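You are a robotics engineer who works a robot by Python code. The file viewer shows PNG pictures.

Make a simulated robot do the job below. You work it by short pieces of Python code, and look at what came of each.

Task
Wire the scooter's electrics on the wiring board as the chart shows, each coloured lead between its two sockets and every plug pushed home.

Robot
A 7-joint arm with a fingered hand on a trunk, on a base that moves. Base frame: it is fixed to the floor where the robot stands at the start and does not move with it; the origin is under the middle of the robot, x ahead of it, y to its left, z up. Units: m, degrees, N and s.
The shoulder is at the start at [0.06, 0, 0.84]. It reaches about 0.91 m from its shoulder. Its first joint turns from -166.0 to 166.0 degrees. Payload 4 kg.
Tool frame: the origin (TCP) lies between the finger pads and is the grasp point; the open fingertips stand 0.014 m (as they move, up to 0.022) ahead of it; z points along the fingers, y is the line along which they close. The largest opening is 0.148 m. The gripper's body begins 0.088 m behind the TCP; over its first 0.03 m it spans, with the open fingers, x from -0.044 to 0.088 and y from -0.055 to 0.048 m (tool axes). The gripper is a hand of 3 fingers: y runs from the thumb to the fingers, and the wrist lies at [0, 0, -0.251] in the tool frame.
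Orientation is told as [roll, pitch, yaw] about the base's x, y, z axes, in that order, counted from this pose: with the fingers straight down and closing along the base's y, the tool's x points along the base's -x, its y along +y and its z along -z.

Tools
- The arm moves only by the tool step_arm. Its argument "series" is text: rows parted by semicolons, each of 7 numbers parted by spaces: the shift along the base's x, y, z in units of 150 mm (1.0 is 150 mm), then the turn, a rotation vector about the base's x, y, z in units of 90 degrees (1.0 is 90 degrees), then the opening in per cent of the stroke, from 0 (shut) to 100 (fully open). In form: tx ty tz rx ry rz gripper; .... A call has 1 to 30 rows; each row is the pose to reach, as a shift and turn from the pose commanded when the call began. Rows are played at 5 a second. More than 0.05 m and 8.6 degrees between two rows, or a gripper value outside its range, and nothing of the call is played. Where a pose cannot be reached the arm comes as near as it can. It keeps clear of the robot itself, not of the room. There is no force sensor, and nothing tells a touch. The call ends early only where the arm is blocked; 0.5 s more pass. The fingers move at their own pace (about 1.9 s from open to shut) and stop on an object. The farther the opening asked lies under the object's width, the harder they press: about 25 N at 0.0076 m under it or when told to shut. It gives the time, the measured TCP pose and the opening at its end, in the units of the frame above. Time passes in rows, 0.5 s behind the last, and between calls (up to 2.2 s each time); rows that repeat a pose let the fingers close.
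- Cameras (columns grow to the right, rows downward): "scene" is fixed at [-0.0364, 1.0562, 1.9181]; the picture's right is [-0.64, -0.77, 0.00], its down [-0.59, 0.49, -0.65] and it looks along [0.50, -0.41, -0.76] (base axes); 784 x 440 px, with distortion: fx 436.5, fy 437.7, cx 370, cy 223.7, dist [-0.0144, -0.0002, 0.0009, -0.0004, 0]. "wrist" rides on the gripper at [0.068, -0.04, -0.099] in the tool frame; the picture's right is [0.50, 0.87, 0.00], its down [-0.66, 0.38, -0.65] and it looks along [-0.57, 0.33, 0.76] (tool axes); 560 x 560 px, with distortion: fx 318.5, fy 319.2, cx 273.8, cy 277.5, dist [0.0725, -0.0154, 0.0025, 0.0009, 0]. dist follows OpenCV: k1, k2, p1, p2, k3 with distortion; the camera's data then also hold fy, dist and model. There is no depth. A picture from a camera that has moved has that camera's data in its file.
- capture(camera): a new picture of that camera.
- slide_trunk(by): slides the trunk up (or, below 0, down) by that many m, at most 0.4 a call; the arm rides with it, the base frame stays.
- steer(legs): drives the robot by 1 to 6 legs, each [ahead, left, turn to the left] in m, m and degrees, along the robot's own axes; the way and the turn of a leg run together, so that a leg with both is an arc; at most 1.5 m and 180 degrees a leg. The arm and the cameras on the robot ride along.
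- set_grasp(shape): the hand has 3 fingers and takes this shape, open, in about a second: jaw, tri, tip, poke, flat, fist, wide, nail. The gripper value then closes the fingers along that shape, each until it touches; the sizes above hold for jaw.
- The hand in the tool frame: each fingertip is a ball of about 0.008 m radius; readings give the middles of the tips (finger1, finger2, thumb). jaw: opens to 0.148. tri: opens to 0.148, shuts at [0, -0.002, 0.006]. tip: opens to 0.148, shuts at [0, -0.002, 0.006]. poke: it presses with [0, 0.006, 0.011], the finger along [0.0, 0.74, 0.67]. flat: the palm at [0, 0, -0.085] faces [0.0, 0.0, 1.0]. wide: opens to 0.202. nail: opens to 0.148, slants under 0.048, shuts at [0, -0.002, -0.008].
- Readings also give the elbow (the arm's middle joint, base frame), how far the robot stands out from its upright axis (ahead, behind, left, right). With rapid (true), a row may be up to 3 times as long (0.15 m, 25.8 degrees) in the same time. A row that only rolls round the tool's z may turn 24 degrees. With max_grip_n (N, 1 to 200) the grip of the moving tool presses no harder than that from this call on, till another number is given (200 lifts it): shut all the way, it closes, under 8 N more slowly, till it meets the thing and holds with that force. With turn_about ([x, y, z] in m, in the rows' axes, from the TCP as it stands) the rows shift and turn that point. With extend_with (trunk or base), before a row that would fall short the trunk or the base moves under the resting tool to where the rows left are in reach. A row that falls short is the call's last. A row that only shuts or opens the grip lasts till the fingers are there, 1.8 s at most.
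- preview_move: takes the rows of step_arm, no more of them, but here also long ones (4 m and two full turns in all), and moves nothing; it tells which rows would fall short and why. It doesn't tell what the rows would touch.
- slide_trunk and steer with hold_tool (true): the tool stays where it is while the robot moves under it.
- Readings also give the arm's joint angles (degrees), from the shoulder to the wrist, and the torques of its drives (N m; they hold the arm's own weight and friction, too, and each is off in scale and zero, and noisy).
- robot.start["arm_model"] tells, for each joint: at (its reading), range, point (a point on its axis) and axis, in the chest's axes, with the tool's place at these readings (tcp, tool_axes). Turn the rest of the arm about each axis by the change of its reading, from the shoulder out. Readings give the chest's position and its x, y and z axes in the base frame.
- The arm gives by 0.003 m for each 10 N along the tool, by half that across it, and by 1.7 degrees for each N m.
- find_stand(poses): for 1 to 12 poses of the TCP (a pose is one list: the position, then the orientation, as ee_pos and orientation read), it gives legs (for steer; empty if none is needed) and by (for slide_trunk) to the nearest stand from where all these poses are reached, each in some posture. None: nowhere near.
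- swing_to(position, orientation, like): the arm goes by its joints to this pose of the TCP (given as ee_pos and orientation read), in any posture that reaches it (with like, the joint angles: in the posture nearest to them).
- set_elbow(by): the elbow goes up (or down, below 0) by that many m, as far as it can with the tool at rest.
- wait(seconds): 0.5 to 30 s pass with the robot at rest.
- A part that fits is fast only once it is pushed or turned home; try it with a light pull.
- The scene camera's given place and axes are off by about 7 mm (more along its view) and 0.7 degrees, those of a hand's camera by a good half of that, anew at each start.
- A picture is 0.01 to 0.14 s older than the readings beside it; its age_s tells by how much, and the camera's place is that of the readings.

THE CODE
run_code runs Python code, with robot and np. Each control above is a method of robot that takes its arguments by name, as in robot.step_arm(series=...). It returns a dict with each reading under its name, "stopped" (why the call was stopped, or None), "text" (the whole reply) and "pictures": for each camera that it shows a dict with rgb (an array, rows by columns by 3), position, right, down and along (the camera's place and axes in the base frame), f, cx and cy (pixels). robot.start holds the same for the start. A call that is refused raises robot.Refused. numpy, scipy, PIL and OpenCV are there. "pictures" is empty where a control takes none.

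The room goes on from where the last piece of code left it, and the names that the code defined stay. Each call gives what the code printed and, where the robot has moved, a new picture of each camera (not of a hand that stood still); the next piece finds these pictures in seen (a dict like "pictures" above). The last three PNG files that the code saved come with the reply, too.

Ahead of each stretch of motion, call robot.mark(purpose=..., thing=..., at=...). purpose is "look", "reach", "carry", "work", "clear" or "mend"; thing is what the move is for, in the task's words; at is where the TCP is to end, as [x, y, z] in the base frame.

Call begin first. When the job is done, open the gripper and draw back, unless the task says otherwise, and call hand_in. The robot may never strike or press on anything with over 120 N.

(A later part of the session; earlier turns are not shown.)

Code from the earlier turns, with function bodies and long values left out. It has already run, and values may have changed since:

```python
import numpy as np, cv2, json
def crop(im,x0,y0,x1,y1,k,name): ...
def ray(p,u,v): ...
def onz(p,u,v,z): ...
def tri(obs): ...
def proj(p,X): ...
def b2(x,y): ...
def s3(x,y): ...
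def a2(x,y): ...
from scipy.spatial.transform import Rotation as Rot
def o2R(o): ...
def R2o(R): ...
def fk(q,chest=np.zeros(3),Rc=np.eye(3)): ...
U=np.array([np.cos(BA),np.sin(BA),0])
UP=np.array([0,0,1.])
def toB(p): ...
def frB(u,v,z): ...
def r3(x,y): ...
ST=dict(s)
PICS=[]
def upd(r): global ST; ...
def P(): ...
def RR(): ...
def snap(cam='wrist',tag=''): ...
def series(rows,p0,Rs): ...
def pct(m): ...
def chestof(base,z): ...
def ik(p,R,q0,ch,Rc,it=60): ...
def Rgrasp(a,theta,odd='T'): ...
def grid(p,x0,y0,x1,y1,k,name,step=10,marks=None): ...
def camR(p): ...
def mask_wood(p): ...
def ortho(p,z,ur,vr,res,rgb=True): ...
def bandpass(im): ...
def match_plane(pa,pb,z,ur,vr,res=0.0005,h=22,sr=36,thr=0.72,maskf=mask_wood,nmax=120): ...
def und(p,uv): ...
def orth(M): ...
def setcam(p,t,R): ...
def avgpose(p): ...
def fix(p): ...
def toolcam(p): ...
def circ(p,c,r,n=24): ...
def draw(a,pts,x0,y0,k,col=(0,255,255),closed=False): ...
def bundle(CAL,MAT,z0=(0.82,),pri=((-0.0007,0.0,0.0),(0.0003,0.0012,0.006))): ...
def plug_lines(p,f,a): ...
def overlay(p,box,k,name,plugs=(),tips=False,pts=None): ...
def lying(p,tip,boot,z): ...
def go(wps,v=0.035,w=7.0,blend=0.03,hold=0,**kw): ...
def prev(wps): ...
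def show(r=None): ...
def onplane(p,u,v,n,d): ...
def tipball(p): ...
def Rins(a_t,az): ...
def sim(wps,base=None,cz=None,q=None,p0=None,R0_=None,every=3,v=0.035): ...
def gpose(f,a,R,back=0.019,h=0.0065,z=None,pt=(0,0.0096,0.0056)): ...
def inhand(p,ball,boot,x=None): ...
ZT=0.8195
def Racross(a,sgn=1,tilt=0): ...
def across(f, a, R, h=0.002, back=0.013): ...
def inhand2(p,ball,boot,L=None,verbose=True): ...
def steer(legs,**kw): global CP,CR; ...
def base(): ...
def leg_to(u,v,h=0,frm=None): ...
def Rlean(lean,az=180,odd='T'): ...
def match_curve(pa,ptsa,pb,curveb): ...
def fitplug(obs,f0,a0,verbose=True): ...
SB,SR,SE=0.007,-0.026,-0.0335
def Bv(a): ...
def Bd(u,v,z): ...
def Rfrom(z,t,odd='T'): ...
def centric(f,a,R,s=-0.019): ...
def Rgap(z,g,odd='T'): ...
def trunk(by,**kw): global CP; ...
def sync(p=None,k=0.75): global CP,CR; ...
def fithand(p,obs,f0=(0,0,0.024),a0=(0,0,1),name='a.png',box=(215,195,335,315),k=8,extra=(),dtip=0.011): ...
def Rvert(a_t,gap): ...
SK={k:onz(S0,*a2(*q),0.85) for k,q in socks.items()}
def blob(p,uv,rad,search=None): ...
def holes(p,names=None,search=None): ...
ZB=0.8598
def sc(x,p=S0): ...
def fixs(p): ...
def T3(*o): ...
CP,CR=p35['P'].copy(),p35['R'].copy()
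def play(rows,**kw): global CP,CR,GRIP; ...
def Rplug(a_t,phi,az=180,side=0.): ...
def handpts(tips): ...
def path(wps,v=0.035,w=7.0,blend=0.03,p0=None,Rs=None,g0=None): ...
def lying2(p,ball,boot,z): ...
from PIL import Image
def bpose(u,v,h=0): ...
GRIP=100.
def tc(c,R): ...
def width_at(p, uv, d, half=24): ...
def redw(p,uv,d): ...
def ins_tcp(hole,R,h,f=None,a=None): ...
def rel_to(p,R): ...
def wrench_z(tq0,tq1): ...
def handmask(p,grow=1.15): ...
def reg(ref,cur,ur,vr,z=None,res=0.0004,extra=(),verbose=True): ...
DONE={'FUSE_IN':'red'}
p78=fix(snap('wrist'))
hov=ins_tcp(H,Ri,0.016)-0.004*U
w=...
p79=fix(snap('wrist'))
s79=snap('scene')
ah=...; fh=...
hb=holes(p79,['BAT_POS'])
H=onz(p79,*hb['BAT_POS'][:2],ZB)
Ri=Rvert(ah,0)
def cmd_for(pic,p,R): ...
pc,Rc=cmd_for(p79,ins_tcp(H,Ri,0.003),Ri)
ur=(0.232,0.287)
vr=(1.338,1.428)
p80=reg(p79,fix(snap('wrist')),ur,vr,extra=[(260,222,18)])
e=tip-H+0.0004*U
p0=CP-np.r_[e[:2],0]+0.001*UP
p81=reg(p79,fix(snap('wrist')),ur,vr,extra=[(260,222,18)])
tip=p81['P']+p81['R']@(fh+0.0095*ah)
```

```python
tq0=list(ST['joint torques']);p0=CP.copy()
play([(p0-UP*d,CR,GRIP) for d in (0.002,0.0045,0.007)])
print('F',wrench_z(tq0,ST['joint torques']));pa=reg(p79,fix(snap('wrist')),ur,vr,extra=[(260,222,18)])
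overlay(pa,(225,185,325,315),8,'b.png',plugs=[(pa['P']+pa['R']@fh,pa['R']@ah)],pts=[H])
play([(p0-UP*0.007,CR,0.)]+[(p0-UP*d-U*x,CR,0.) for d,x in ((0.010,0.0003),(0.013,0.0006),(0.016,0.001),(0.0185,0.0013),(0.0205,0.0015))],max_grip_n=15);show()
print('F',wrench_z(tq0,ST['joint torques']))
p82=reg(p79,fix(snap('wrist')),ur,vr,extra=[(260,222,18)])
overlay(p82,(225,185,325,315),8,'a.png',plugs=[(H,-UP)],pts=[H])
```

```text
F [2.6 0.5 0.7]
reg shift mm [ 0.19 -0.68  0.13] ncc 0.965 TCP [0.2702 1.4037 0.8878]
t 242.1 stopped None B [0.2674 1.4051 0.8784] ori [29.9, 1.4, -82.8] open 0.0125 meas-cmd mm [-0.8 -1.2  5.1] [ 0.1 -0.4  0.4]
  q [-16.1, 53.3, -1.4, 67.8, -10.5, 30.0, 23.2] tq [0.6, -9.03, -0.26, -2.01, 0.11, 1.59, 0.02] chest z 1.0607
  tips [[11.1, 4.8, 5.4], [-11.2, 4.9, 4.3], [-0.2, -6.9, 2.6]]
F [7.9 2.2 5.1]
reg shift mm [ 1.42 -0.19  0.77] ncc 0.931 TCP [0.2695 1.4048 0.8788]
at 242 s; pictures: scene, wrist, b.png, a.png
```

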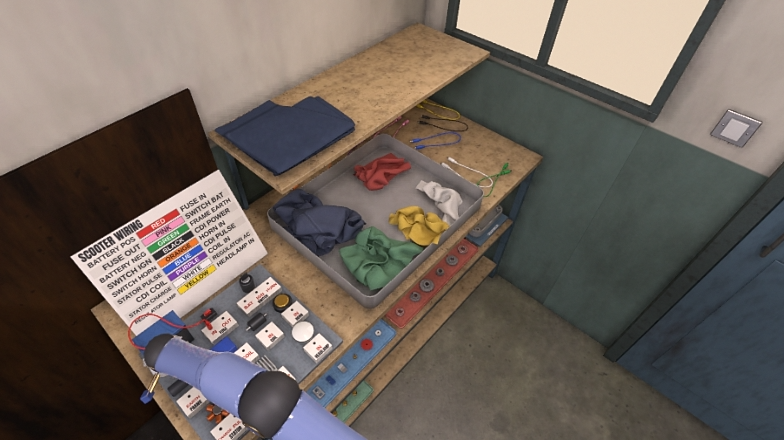

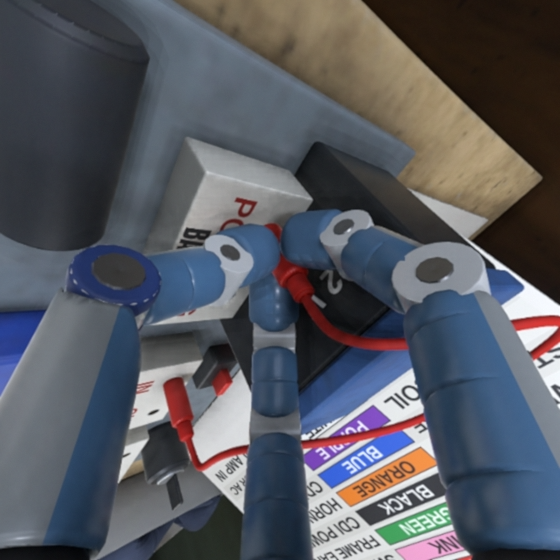

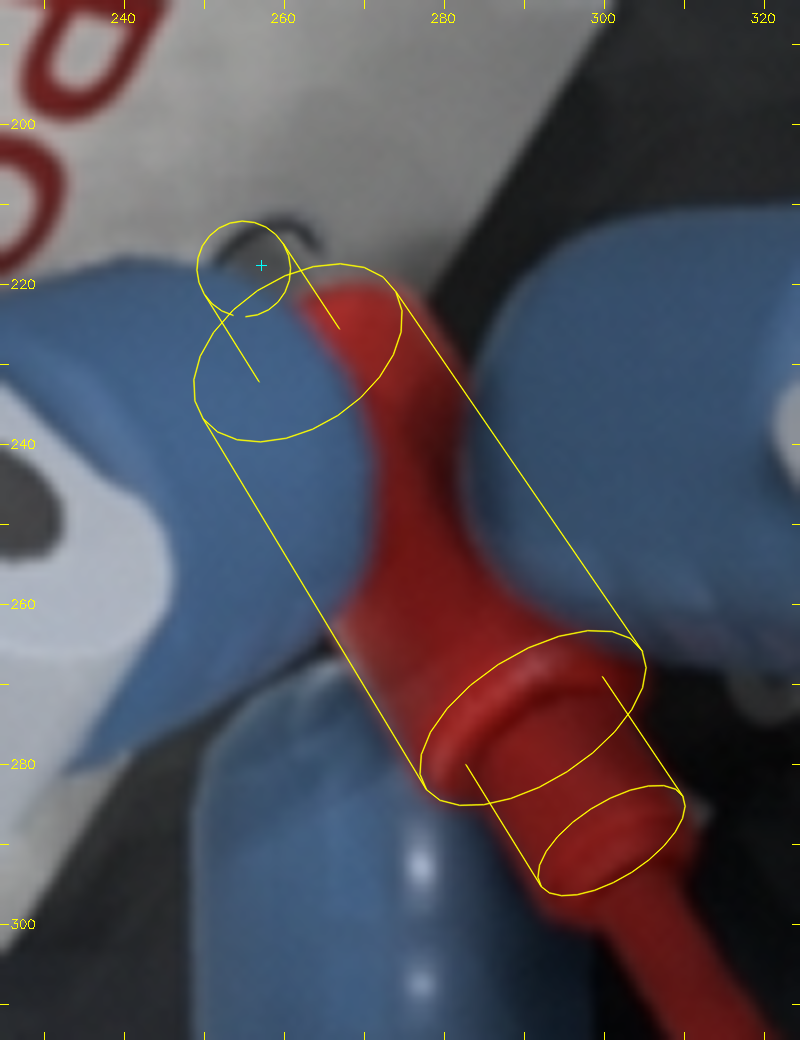

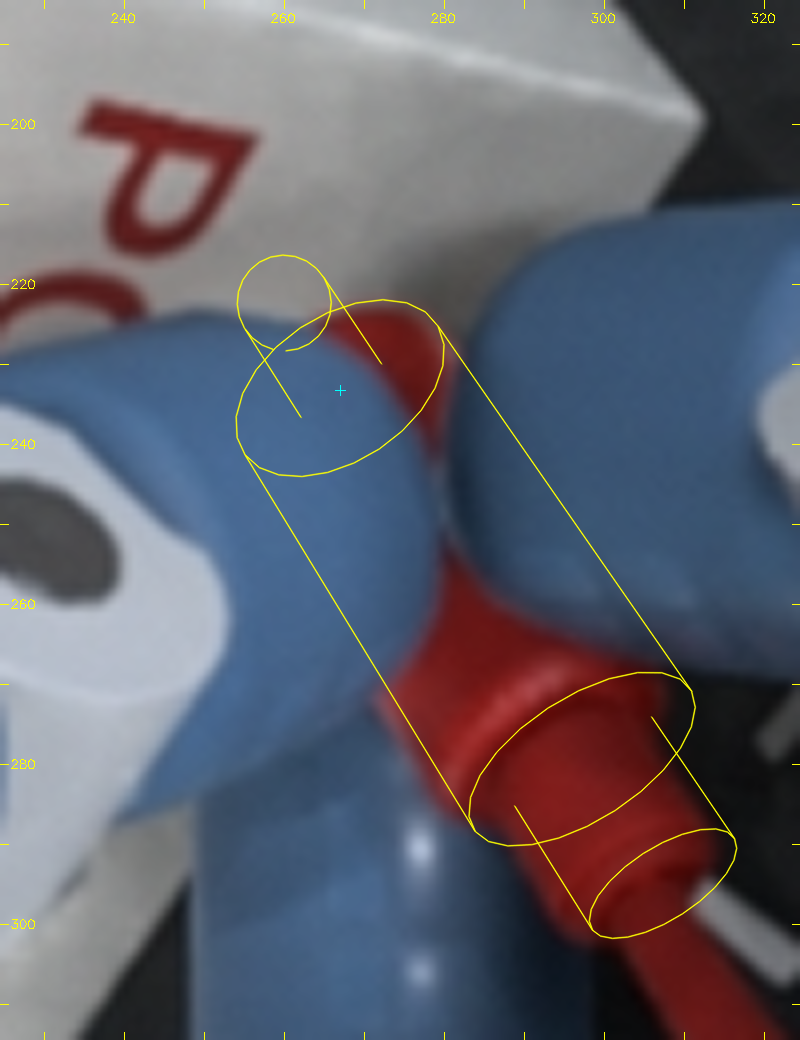

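```python
p0=CP.copy()
play([(p0-UP*d+0.0004*U,CR,0.) for d in (0.002,0.004)]);show()
p83=reg(p79,fix(snap('wrist')),ur,vr,extra=[(260,222,18)]);print('F',wrench_z(tq0,ST['joint torques']))
overlay(p83,(225,185,325,315),8,'b.png',plugs=[(H,-UP)],pts=[H])
play([(p0+UP*d+0.001*U,CR,0.) for d in (0.0,0.004,0.007)]);show()
p84=reg(p79,fix(snap('wrist')),ur,vr,extra=[(260,222,18)]);print('F',wrench_z(tq0,ST['joint torques']))
overlay(p84,(225,185,325,315),8,'a.png',plugs=[(H,-UP)],pts=[H])
```

```text
t 242.8 stopped None B [0.2679 1.4045 0.8769] ori [30.1, 1.2, -82.9] open 0.013 meas-cmd mm [-0.6 -1.8  7.6] [-0.  -0.6  0.3]
  q [-16.0, 53.6, -1.4, 67.8, -10.5, 29.7, 23.2] tq [0.6, -6.52, -0.83, 0.45, 0.18, 1.9, 0.03] chest z 1.0605
  tips [[10.3, 6.1, 5.4], [-10.6, 6.2, 3.7], [-0.3, -5.8, 2.4]]
reg shift mm [1.11 0.09 1.1 ] ncc 0.903 TCP [0.2695 1.4047 0.8779]
F [9.9 3.1 8.3]
t 243.6 stopped None B [0.2697 1.4052 0.8799] ori [29.3, 1.3, -83.1] open 0.0129 meas-cmd mm [ 0.5 -0.9 -0.4] [-0.   0.2  0.1]
  q [-15.8, 53.4, -1.1, 67.0, -10.3, 31.2, 22.8] tq [1.64, -15.8, -1.35, -9.12, -0.2, -1.12, -0.03] chest z 1.0604
  tips [[11.6, 4.5, 5.2], [-11.2, 5.2, 4.2], [0.0, -7.8, 2.7]]
reg shift mm [ 0.1  -0.45  0.05] ncc 0.949 TCP [0.2702 1.4043 0.8799]
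F [-3.2  1.1 -1.8]
at 244 s; pictures: scene, wrist, b.png, a.png
```

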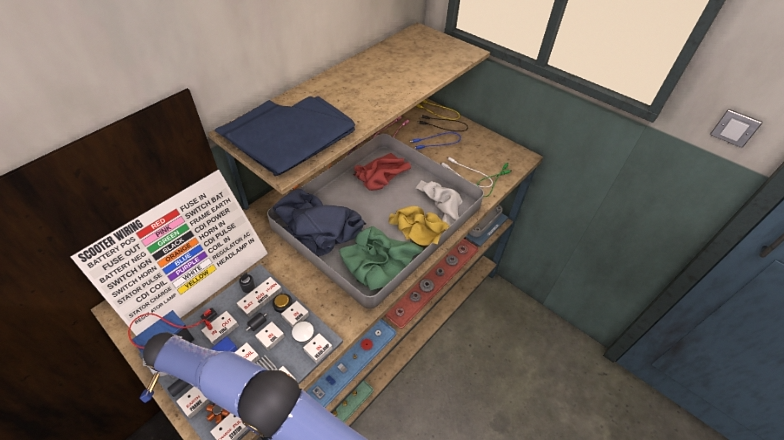

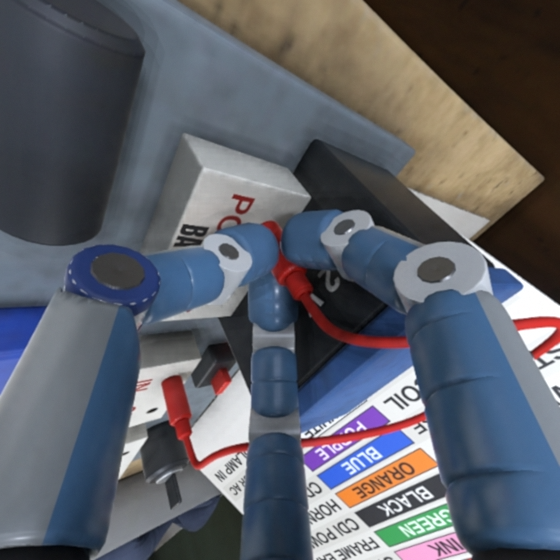

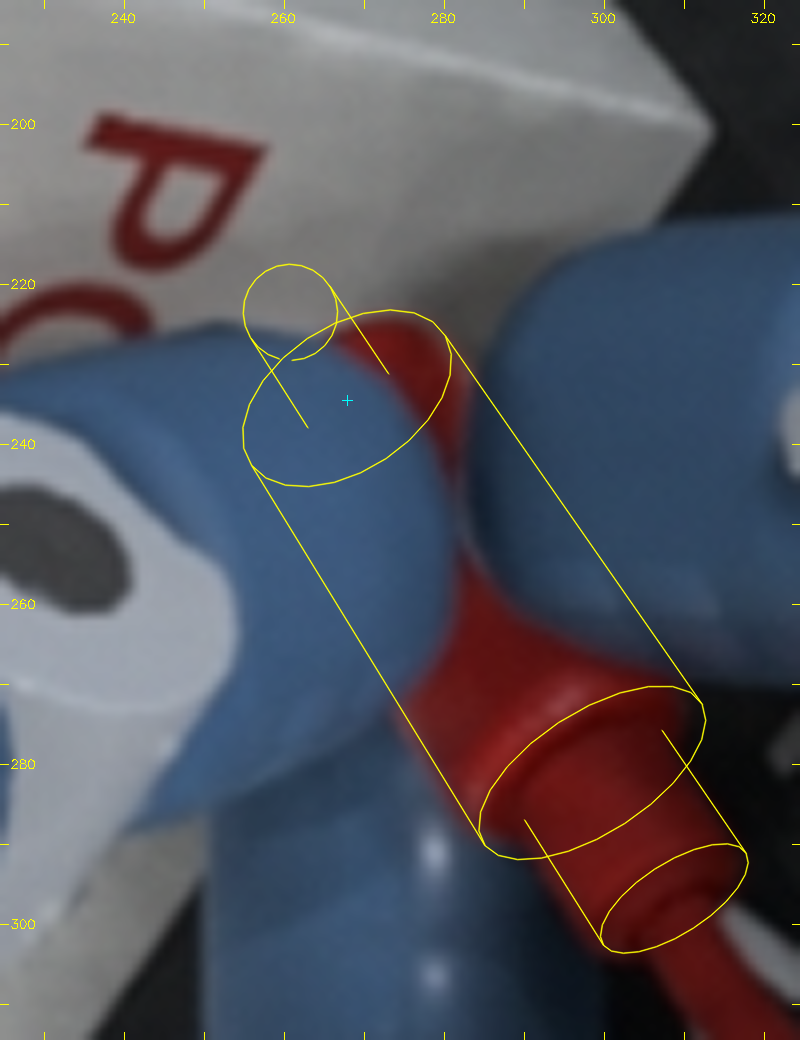

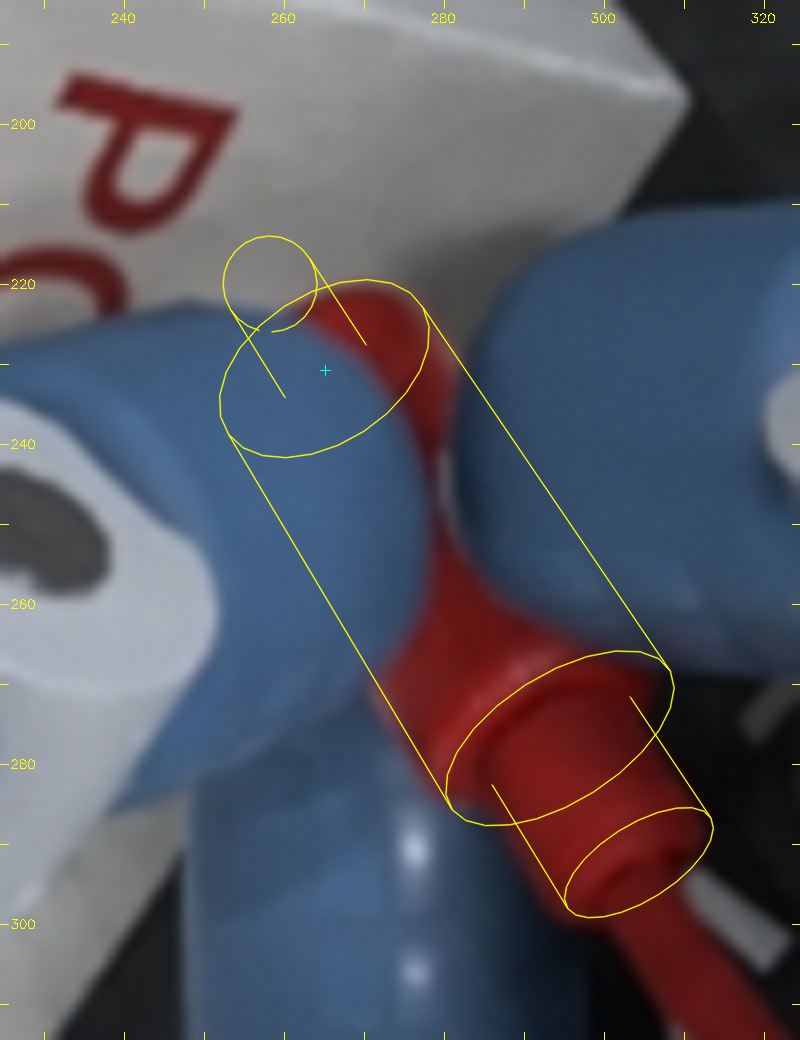

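```python
DONE['BAT_POS']='red';SK['BAT_POS']=H.copy()
robot.mark(purpose='clear',thing='red plug in BATTERY POS',at=list(map(float,CP-CR[:,2]*0.10)))
p0=CP-0.001*UP-0.002*U
play([(p0,CR,pct(0.028)),(p0-0.002*U,CR,pct(0.028))])
go([(p0-0.002*U-CR[:,2]*0.10,None,None)],v=0.035);show()
p85=fix(snap('wrist'));s85=fixs(snap('scene'))
grid(s85,380,85,550,215,6,'b.png')
```

```text
t 246.0 stopped None B [0.2163 1.4038 0.969 ] ori [29.6, 1.3, -83.0] open 0.0292 meas-cmd mm [0.3 0.1 2.7] [-0.  -0.1  0.2]
  q [-17.8, 37.5, -1.8, 80.0, -10.3, 34.1, 23.7] tq [0.61, -12.06, 0.13, -7.29, 0.01, -0.61, 0.0] chest z 1.0607
  tips [[18.9, 10.4, 5.7], [-18.4, 10.4, 5.9], [-0.4, -22.3, 6.3]]
at 246 s; pictures: scene, wrist, b.png
```

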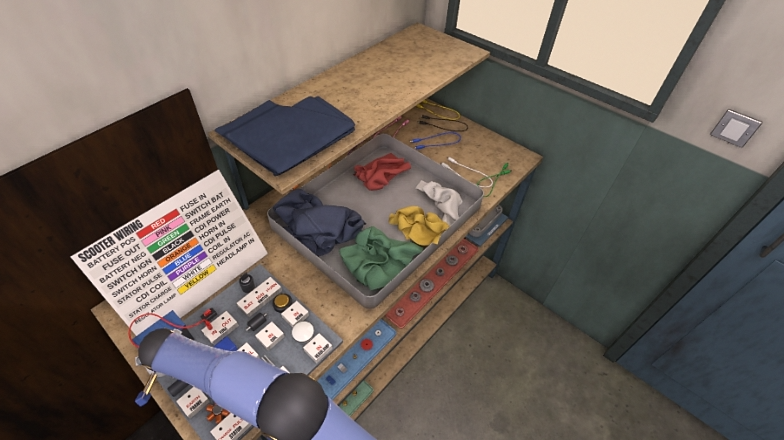

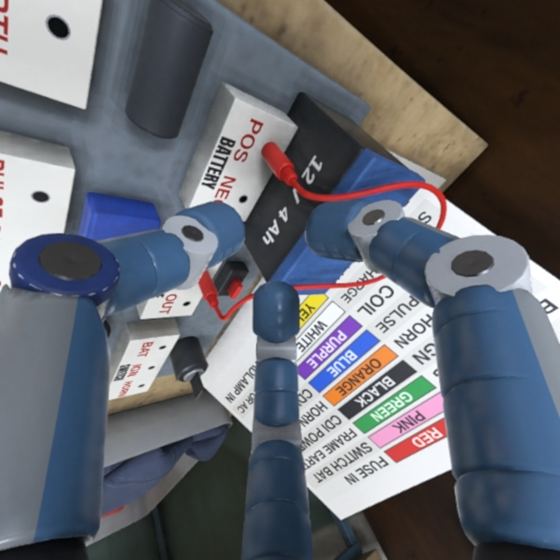

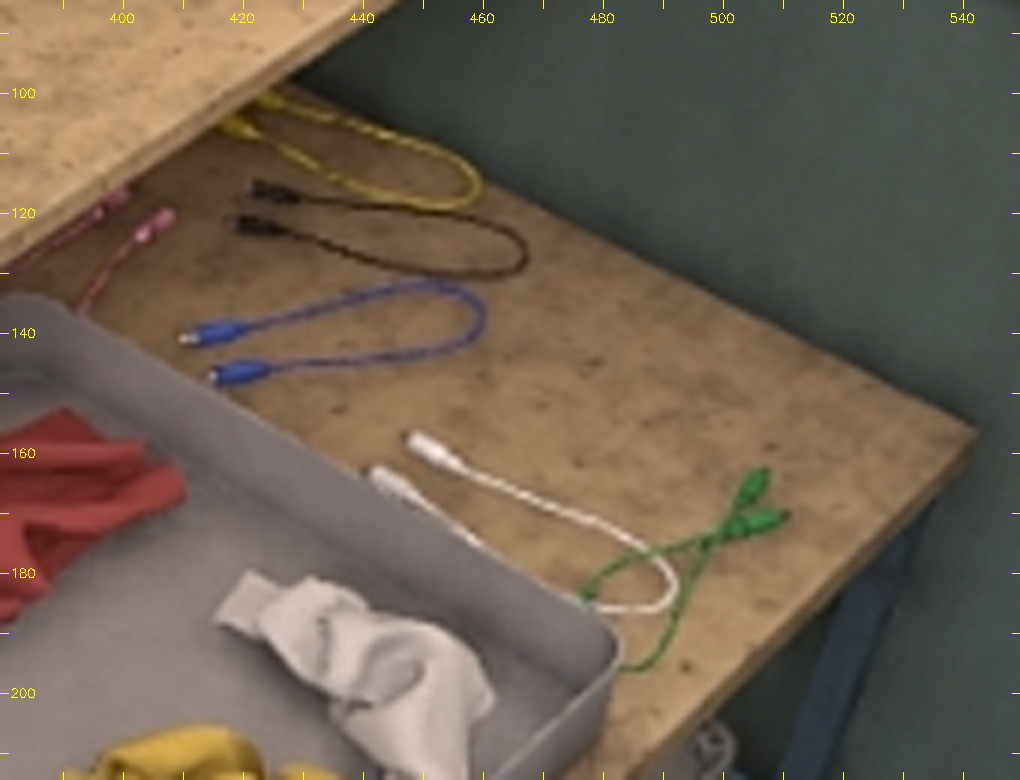

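```python
for n,(a_,b_) in {'G1':((507.3,162.8),(503,169.8)),'G2':((511,170.3),(501,173)),'W1':((447.5,157.5),(457,162)),'W2':((441,163.5),(450,168))}.items():
    A_=toB(onz(s85,*a_,ZT+0.006));B_=toB(onz(s85,*b_,ZT+0.006));d=A_-B_
    print(n,A_.round(3),B_.round(3),'az',np.degrees(np.arctan2(d[1],d[0])).round(0))
a,_,_=ortho(s85,ZT+0.002,(-0.05,0.62),(-0.02,0.62),0.0007);Image.fromarray(a).save('a.png')
a,_,_=ortho(s85,0.90,(-0.05,0.52),(0.3,1.0),0.0007);Image.fromarray(a).save('b.png')
```

```text
G1 [0.072 0.129 0.826] [0.062 0.173 0.826] az -78.0
G2 [0.039 0.155 0.826] [0.058 0.193 0.826] az -116.0
W1 [0.252 0.261 0.826] [0.211 0.257 0.826] az 6.0
W2 [0.25  0.305 0.826] [0.21  0.302 0.826] az 5.0
at 246 s; pictures: a.png, b.png
```

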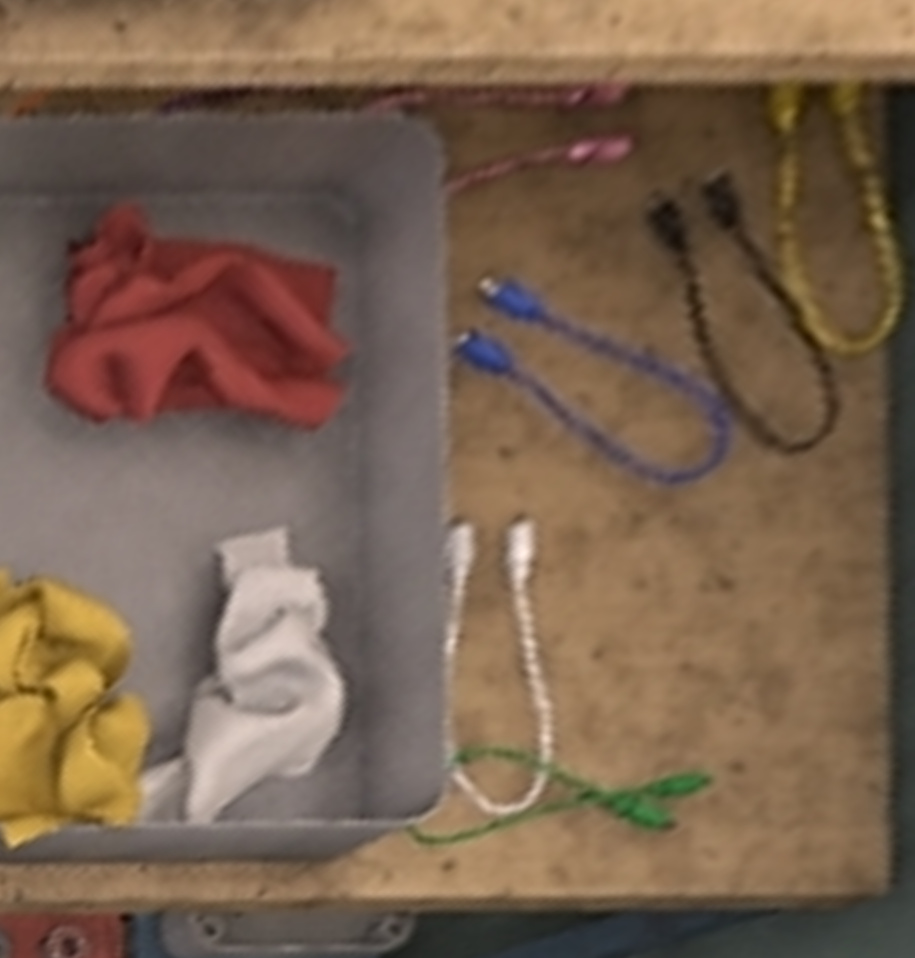

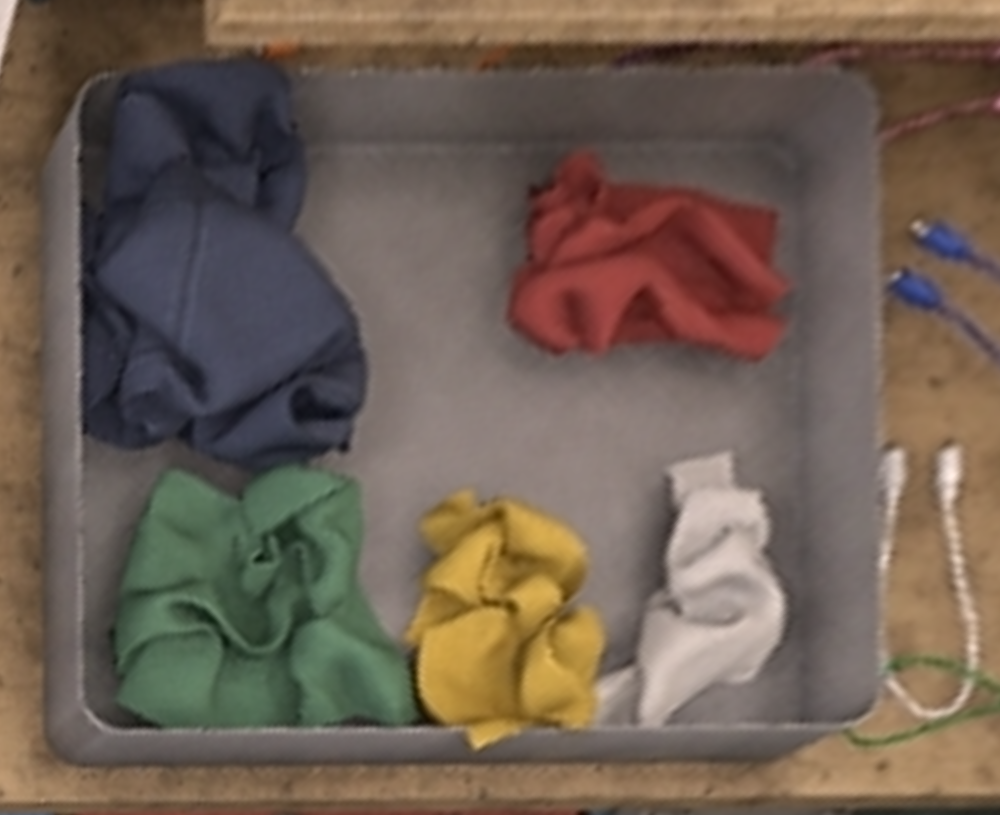

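```python
aG=Bd(np.cos(np.radians(-78)),np.sin(np.radians(-78)),0)
Rn=Racross(aG,-1)
sync(p85)
robot.mark(purpose='reach',thing='green lead',at=list(map(float,frB(0.066,0.15,ZT))))
b0=base()
tp=frB(b0[0]+0.49,b0[1]-0.19,0.96)
w=[(frB(0.10,1.28,1.0),None,None),(tp,Rn,pct(0.06))]
sim(w,every=4)
go(w,v=0.042,w=8);show()
steer([leg_to(-0.43,0.36,0)]);print(base());show()
p86=fix(snap('wrist'));s86=fixs(snap('scene'))
Image.fromarray(p86['rgb']).resize((1120,1120),Image.LANCZOS).save('w.png')
```

```text
0 [0.21  1.397 0.97 ] [-18.  36.  -2.  83. -10.  33.  23.] e 0.0 elb [-0.2   1.31  1.31] wr [0.086 1.391 1.188]
4 [0.129 1.311 0.992] [ -8.  19.   1. 106.  -7.  26.  14.] e 0.0 elb [-0.28  1.26  1.37] wr [0.005 1.305 1.21 ]
8 [0.068 1.201 0.986] [ 12.  15.   6. 110.   4.  36. -13.] e 0.0 elb [-0.3   1.22  1.38] wr [-0.014  1.194  1.223]
12 [0.021 1.082 0.965] [ 23.  23.   2. 100.   1.  54. -32.] e 0.0 elb [-0.27  1.18  1.36] wr [0.004 1.079 1.215]
14 [0.009 1.052 0.96 ] [ 25.  25.   1.  97.  -1.  58. -35.] e 0.0 elb [-0.26  1.17  1.35] wr [0.009 1.052 1.211]
t 249.0 stopped None B [0.0077 1.0502 0.9577] ori [0.0, 0.0, -71.9] open 0.0614 meas-cmd mm [-0.9 -1.9 -2.3] [ 0.  -0.  -0.3]
  q [25.0, 25.3, 0.8, 96.7, -0.3, 58.0, -35.6] tq [0.03, -10.38, 0.03, -6.24, -0.02, -0.02, 0.04] chest z 1.0607
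  tips [[33.6, 19.7, 6.1], [-32.8, 19.0, 6.6], [0.2, -38.3, 6.0]]
[-0.4187  0.37    2.3   ]
t 254.4 stopped None B [0.0826 0.1933 0.9585] ori [0.2, 0.0, -69.9] open 0.0614 meas-cmd mm [-0.9 -3.2 -0.4] [ 0.1 -0.2 -0.2]
  q [24.9, 25.2, 0.8, 96.7, -0.4, 57.9, -35.5] tq [0.21, -10.17, -0.1, -6.45, 0.02, 0.08, 0.01] chest z 1.0597
  tips [[33.6, 19.7, 6.1], [-32.8, 19.0, 6.6], [0.2, -38.3, 6.0]]
at 254 s; pictures: scene, wrist, w.png
```

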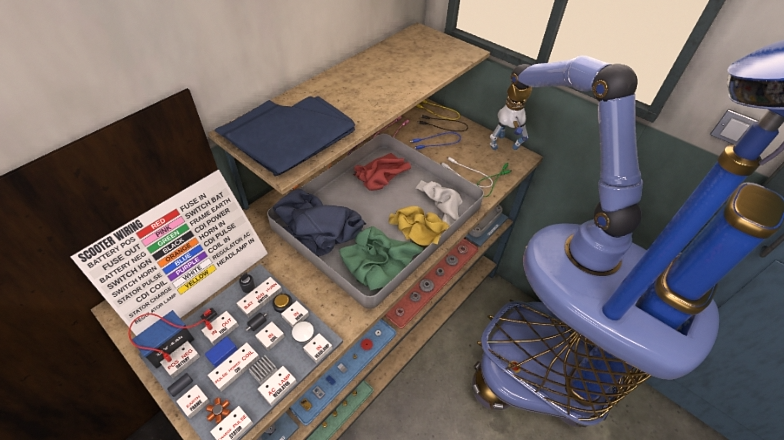

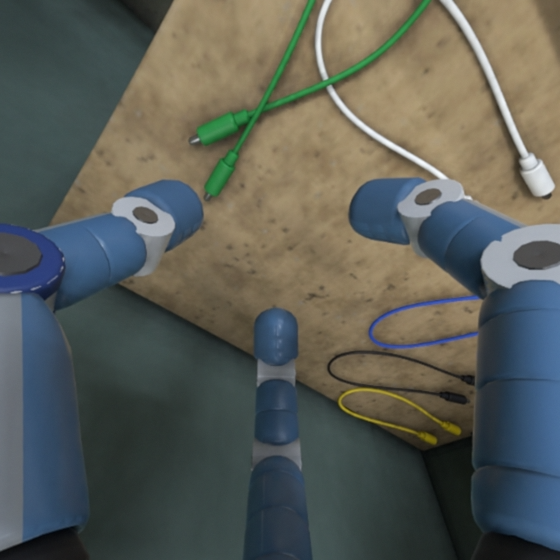

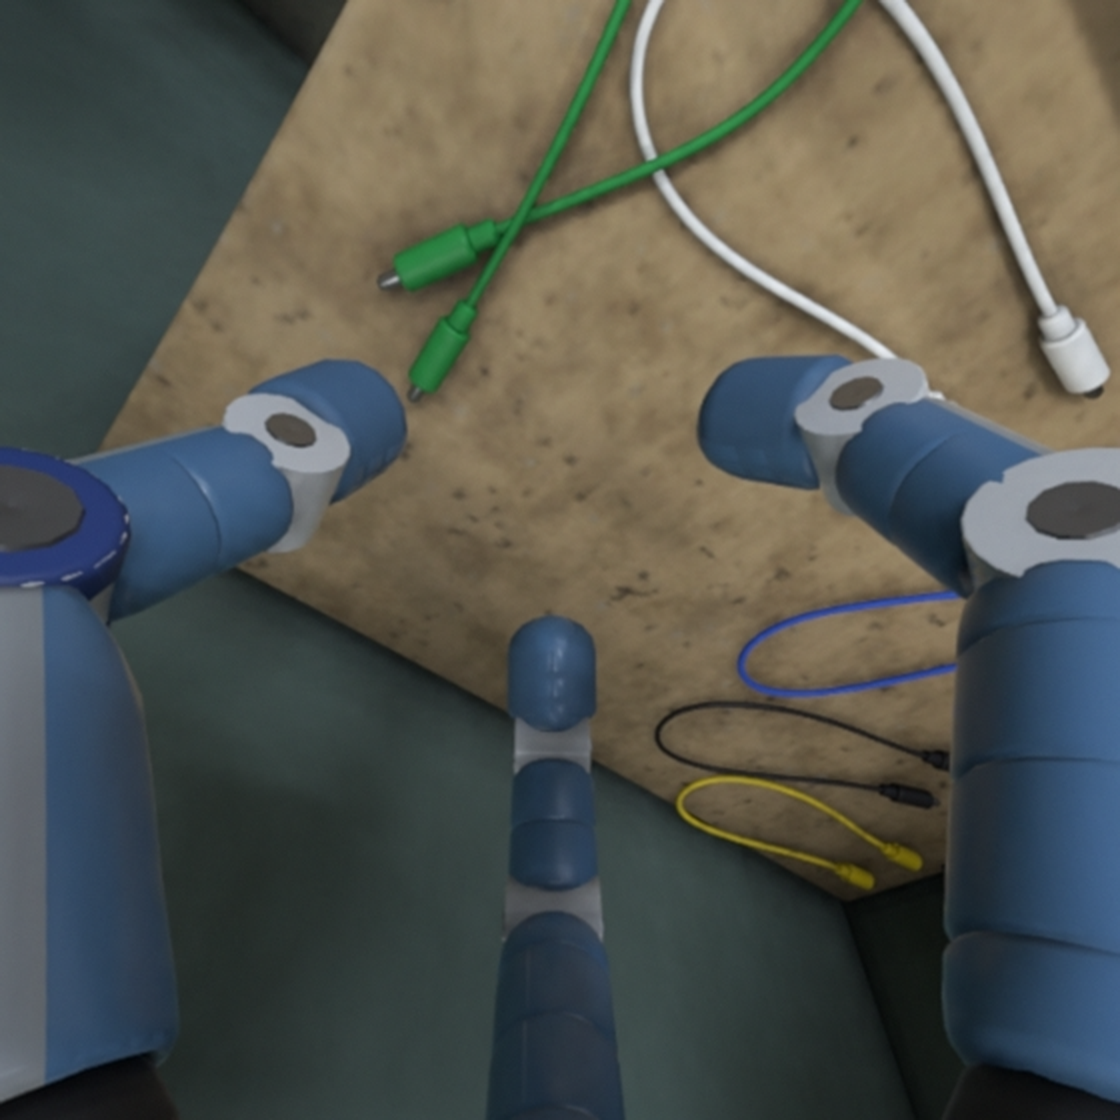

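```python
f1,a1=lying2(p86,(208,197),(233.5,152.5),ZT+0.006)
f2,a2=lying2(p86,(192.7,140.8),(250,115),ZT+0.006)
print(toB(f1),Bv(a1),toB(f2),Bv(a2))
def topview(p,ur,vr,res,name,z=None,nail=None):
    a,_,_=ortho(p,ZT+0.005 if z is None else z,ur,vr,res);a=a.copy()
    px=lambda X:(int((vr[1]-toB(X)[1])/res),int((ur[1]-toB(X)[0])/res))
    for u in np.arange(np.ceil(ur[0]/0.05)*0.05,ur[1],0.05): cv2.putText(a,'%.2f'%u,(2,int((ur[1]-u)/res)+4),0,0.45,(255,255,0),1)
    for v in np.arange(np.ceil(vr[0]/0.05)*0.05,vr[1],0.05): cv2.putText(a,'%.2f'%v,(int((vr[1]-v)/res)-16,14),0,0.45,(255,255,0),1)
    for (c,R,op),col in zip(nail or [],[(0,255,255),(255,0,255),(255,128,0)]):
        r=0.008+op/2
        for az in (30,150,-90):
            e=R@np.array([np.cos(np.radians(az)),np.sin(np.radians(az)),0])
            for d in np.linspace(0,0.028,5): cv2.circle(a,px(c+e*(r+d)),int(0.009/res),col,1)
            cv2.circle(a,px(c+e*(r+0.045)),int(0.013/res),col,1)
    if name: Image.fromarray(a).save(name)
    return a
Rn=Racross(a1,-1)
c=f1-0.013*a1+Rn@np.array([0,0.004,0])
topview(p86,(-0.03,0.18),(0.05,0.30),0.00028,'a.png',nail=[(c,Rn,0.026)])
```

```text
length 0.0399 (0.0405)
length 0.0425 (0.0405)
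[0.0715 0.1375 0.8255] [ 0.1699 -0.9855  0.    ] [0.0446 0.1644 0.8255] [-0.4133 -0.9106  0.    ]
at 254 s; pictures: a.png
```

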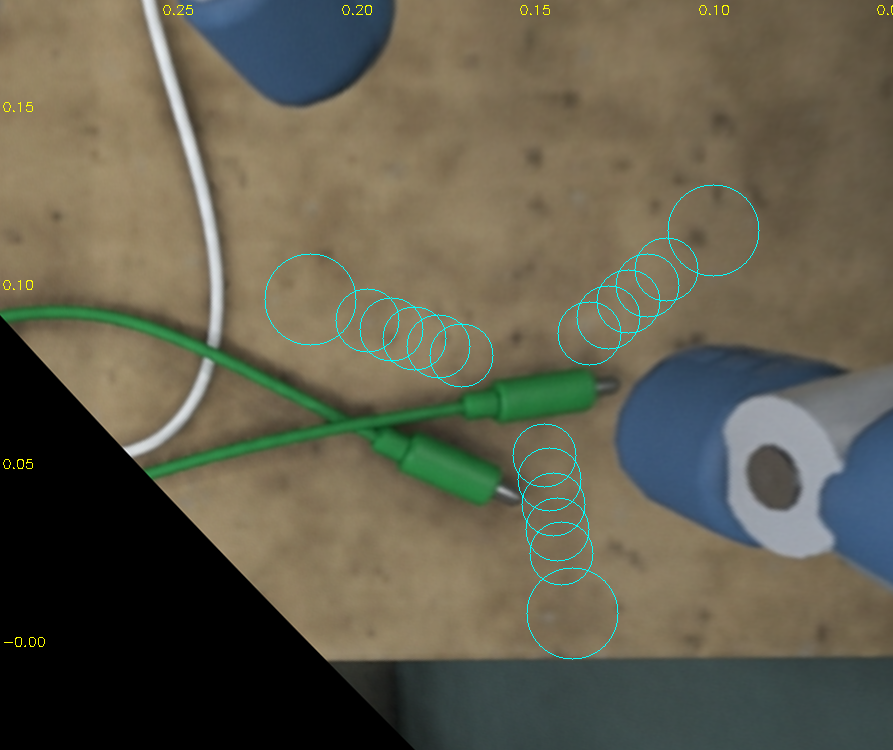

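```python
def nail_tcp(f,a,R,back=0.0135):
    c=f-back*a-R@np.array([0,-0.005,0]);c[2]=ZT+0.0003;return c
def Rz(d): return Rot.from_rotvec(UP*np.radians(d)).as_matrix()
Rn=Rz(5)@Racross(a1,-1)
cN=nail_tcp(f1,a1,Rn,0.0125)
robot.mark(purpose='reach',thing='green plug',at=list(map(float,cN)))
upd(robot.set_grasp(shape='nail'));GRIP=100.
sync(p86)
go([(cN+0.03*UP,Rn,pct(0.032))],v=0.022,hold=2);show()
p87=fix(snap('wrist'))
overlay(p87,(200,140,340,300),6,'a.png',plugs=[(f1,a1),(f2,a2)],tips=True)
```

```text
t 257.8 stopped None B [0.073  0.1498 0.8524] ori [0.1, 0.0, -68.9] open 0.04 meas-cmd mm [-1.1 -1.4  2.6] [ 0.  -0.1 -0.1]
  q [29.8, 36.4, 0.4, 99.5, -0.2, 44.1, -42.0] tq [0.45, -11.55, -0.05, -5.65, 0.01, 0.12, -0.01] chest z 1.0597
  tips [[18.8, 10.2, -9.1], [-19.7, 11.4, -7.6], [0.5, -31.5, -7.3]]
at 258 s; pictures: scene, wrist, a.png
```

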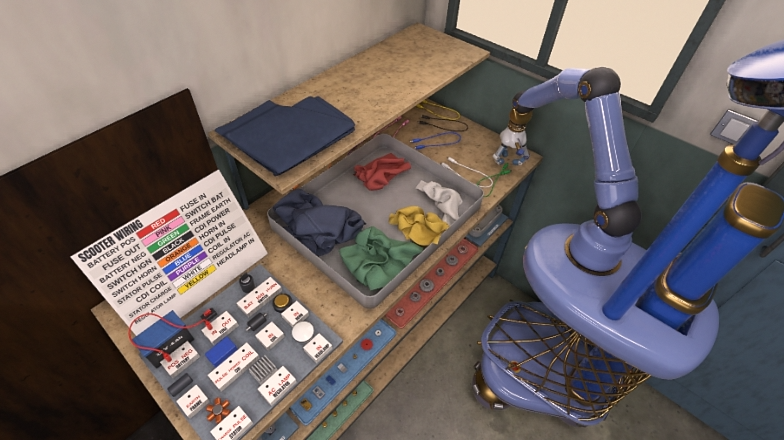

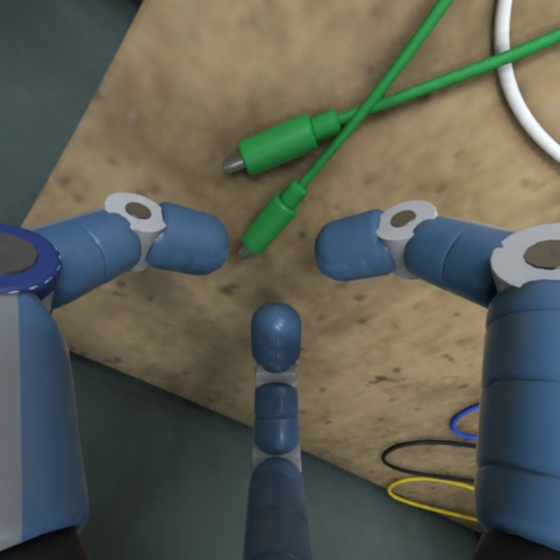

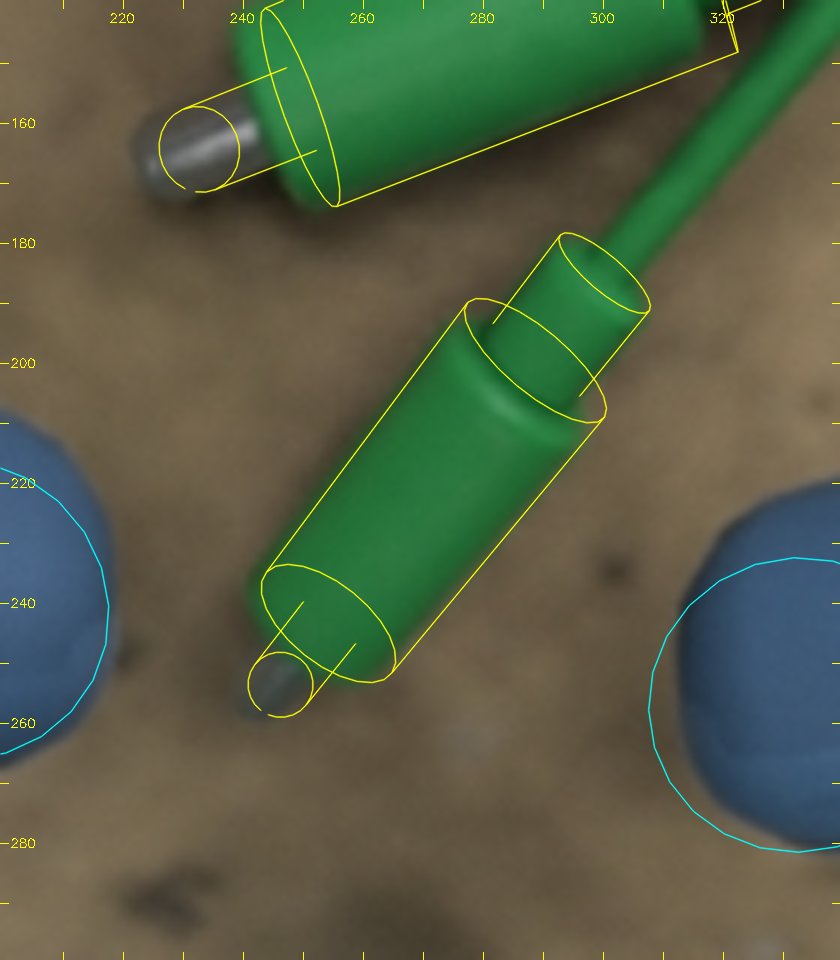

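```python
f1,a1=lying2(p87,(244.3,254.3),(299.5,185.5),ZT+0.006)
def nail_pick(pic,f,a,R,back=0.0135,lift=4):
    c=nail_tcp(f,a,R,back)
    pc,Rc=cmd_for(pic,c,R);pc[2]=min(pc[2],CP[2]+c[2]-pic['P'][2])
    go([(pc+0.012*UP,Rc,None),(pc,Rc,None)],v=0.011,blend=0.004)
    print('down',toB(P()).round(4),'want',toB(c).round(4))
    play([(CP,CR,0.)]*2,max_grip_n=5);show()
    play([(CP+UP*0.008*(i+1),CR,0.) for i in range(lift)]);show()
nail_pick(p87,f1,a1,Rn,0.0125)
p88=fix(snap('wrist'))
overlay(toolcam(p88),(210,200,340,340),7,'a.png',tips=True)
```

```text
length 0.041 (0.0405)
down [0.0748 0.1508 0.8199] want [0.074  0.1505 0.8198]
t 260.3 stopped None B [0.0746 0.1509 0.8197] ori [0.1, 0.0, -68.9] open 0.0177 meas-cmd mm [-0.5 -1.1  2.1] [ 0.1 -0.2 -0.1]
  q [29.6, 40.1, 0.4, 99.8, -0.3, 40.1, -41.7] tq [0.36, -10.65, 0.0, -4.55, 0.02, -0.06, -0.03] chest z 1.0597
  tips [[13.0, 8.9, -8.3], [-13.1, 7.6, -8.4], [0.4, -16.0, -8.3]]
t 261.7 stopped None B [0.074  0.1502 0.8502] ori [0.1, 0.0, -68.9] open 0.0165 meas-cmd mm [-1.  -1.9  0.6] [ 0.1 -0.2 -0.1]
  q [29.7, 36.6, 0.4, 99.4, -0.3, 44.0, -41.8] tq [0.6, -11.08, -0.01, -5.53, 0.05, -0.02, -0.03] chest z 1.0597
  tips [[12.9, 7.7, -8.5], [-12.3, 6.9, -9.2], [0.1, -16.7, -8.3]]
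at 262 s; pictures: scene, wrist, a.png
```

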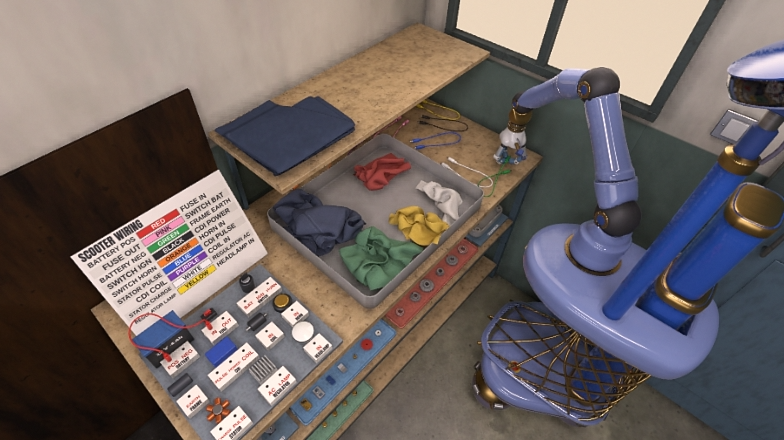

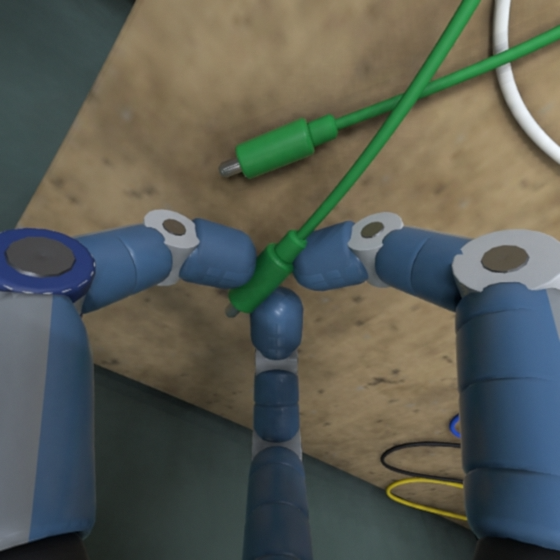

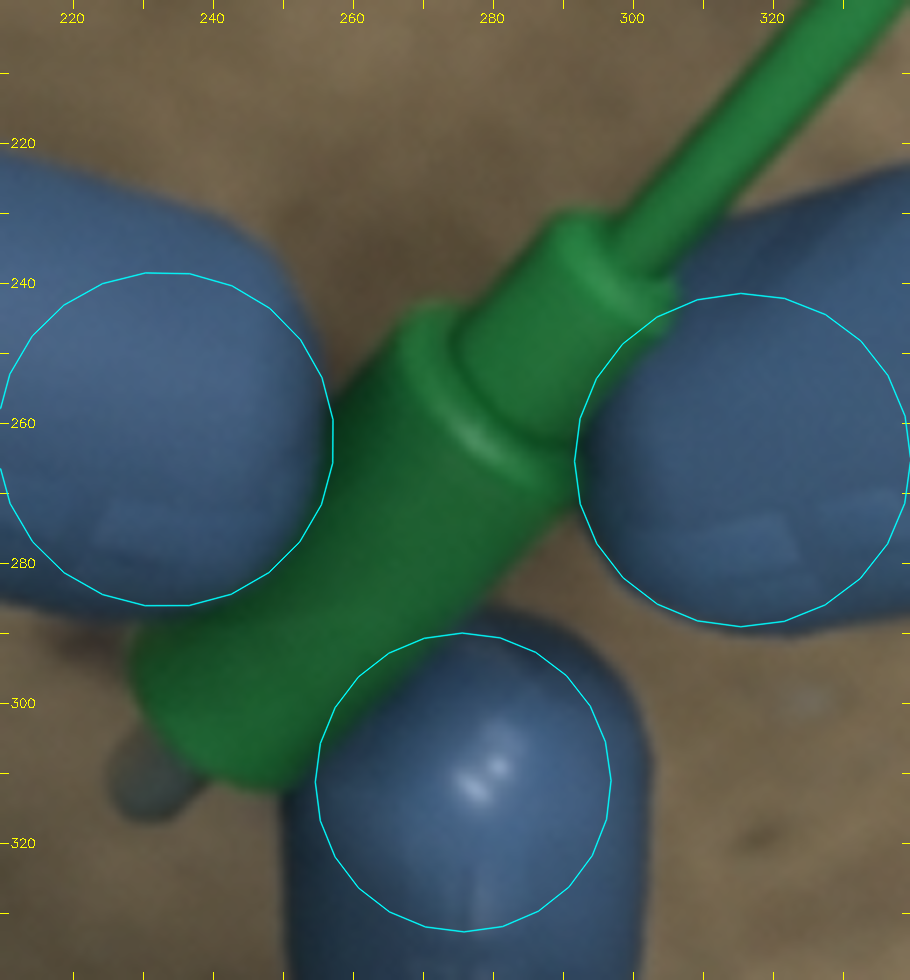

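```python
X=[frB(0.2,0.385,0.90),frB(0.15,0.45,0.86)]
cand=[]
for i,p in enumerate(PICS):
    if p['cam']!='wrist': continue
    d=(X[1]-np.array(p['position']))@np.array(p['along'])
    if d<0.05: continue
    uv=proj(p,X)
    n=np.linalg.norm(X[1]-np.array(p['position']))
    if d/n>0.7 and (uv>0).all() and (uv<560).all(): cand.append(i);print(i,uv.round(0).tolist(),round(n,2),toB(p['position']).round(2))
ims=[cv2.putText(PICS[i]['rgb'].copy(),str(i),(10,30),0,1,(255,255,0),2) for i in cand[:9]]
while len(ims)%3: ims.append(np.zeros_like(ims[0]))
Image.fromarray(np.vstack([np.hstack(ims[j:j+3]) for j in range(0,len(ims),3)])).save('a.png')
```

```text
0 [[323.0, 458.0], [367.0, 429.0]] 0.64 [-0.31  0.08  1.12]
1 [[307.0, 406.0], [363.0, 375.0]] 0.49 [-0.14  0.14  1.12]
22 [[418.0, 298.0], [505.0, 255.0]] 0.34 [0.1  0.2  1.08]
45 [[164.0, 368.0], [150.0, 339.0]] 0.9 [0.07 1.18 1.38]
82 [[226.0, 517.0], [210.0, 496.0]] 0.72 [-0.15  1.1   0.91]
at 262 s; pictures: a.png
```

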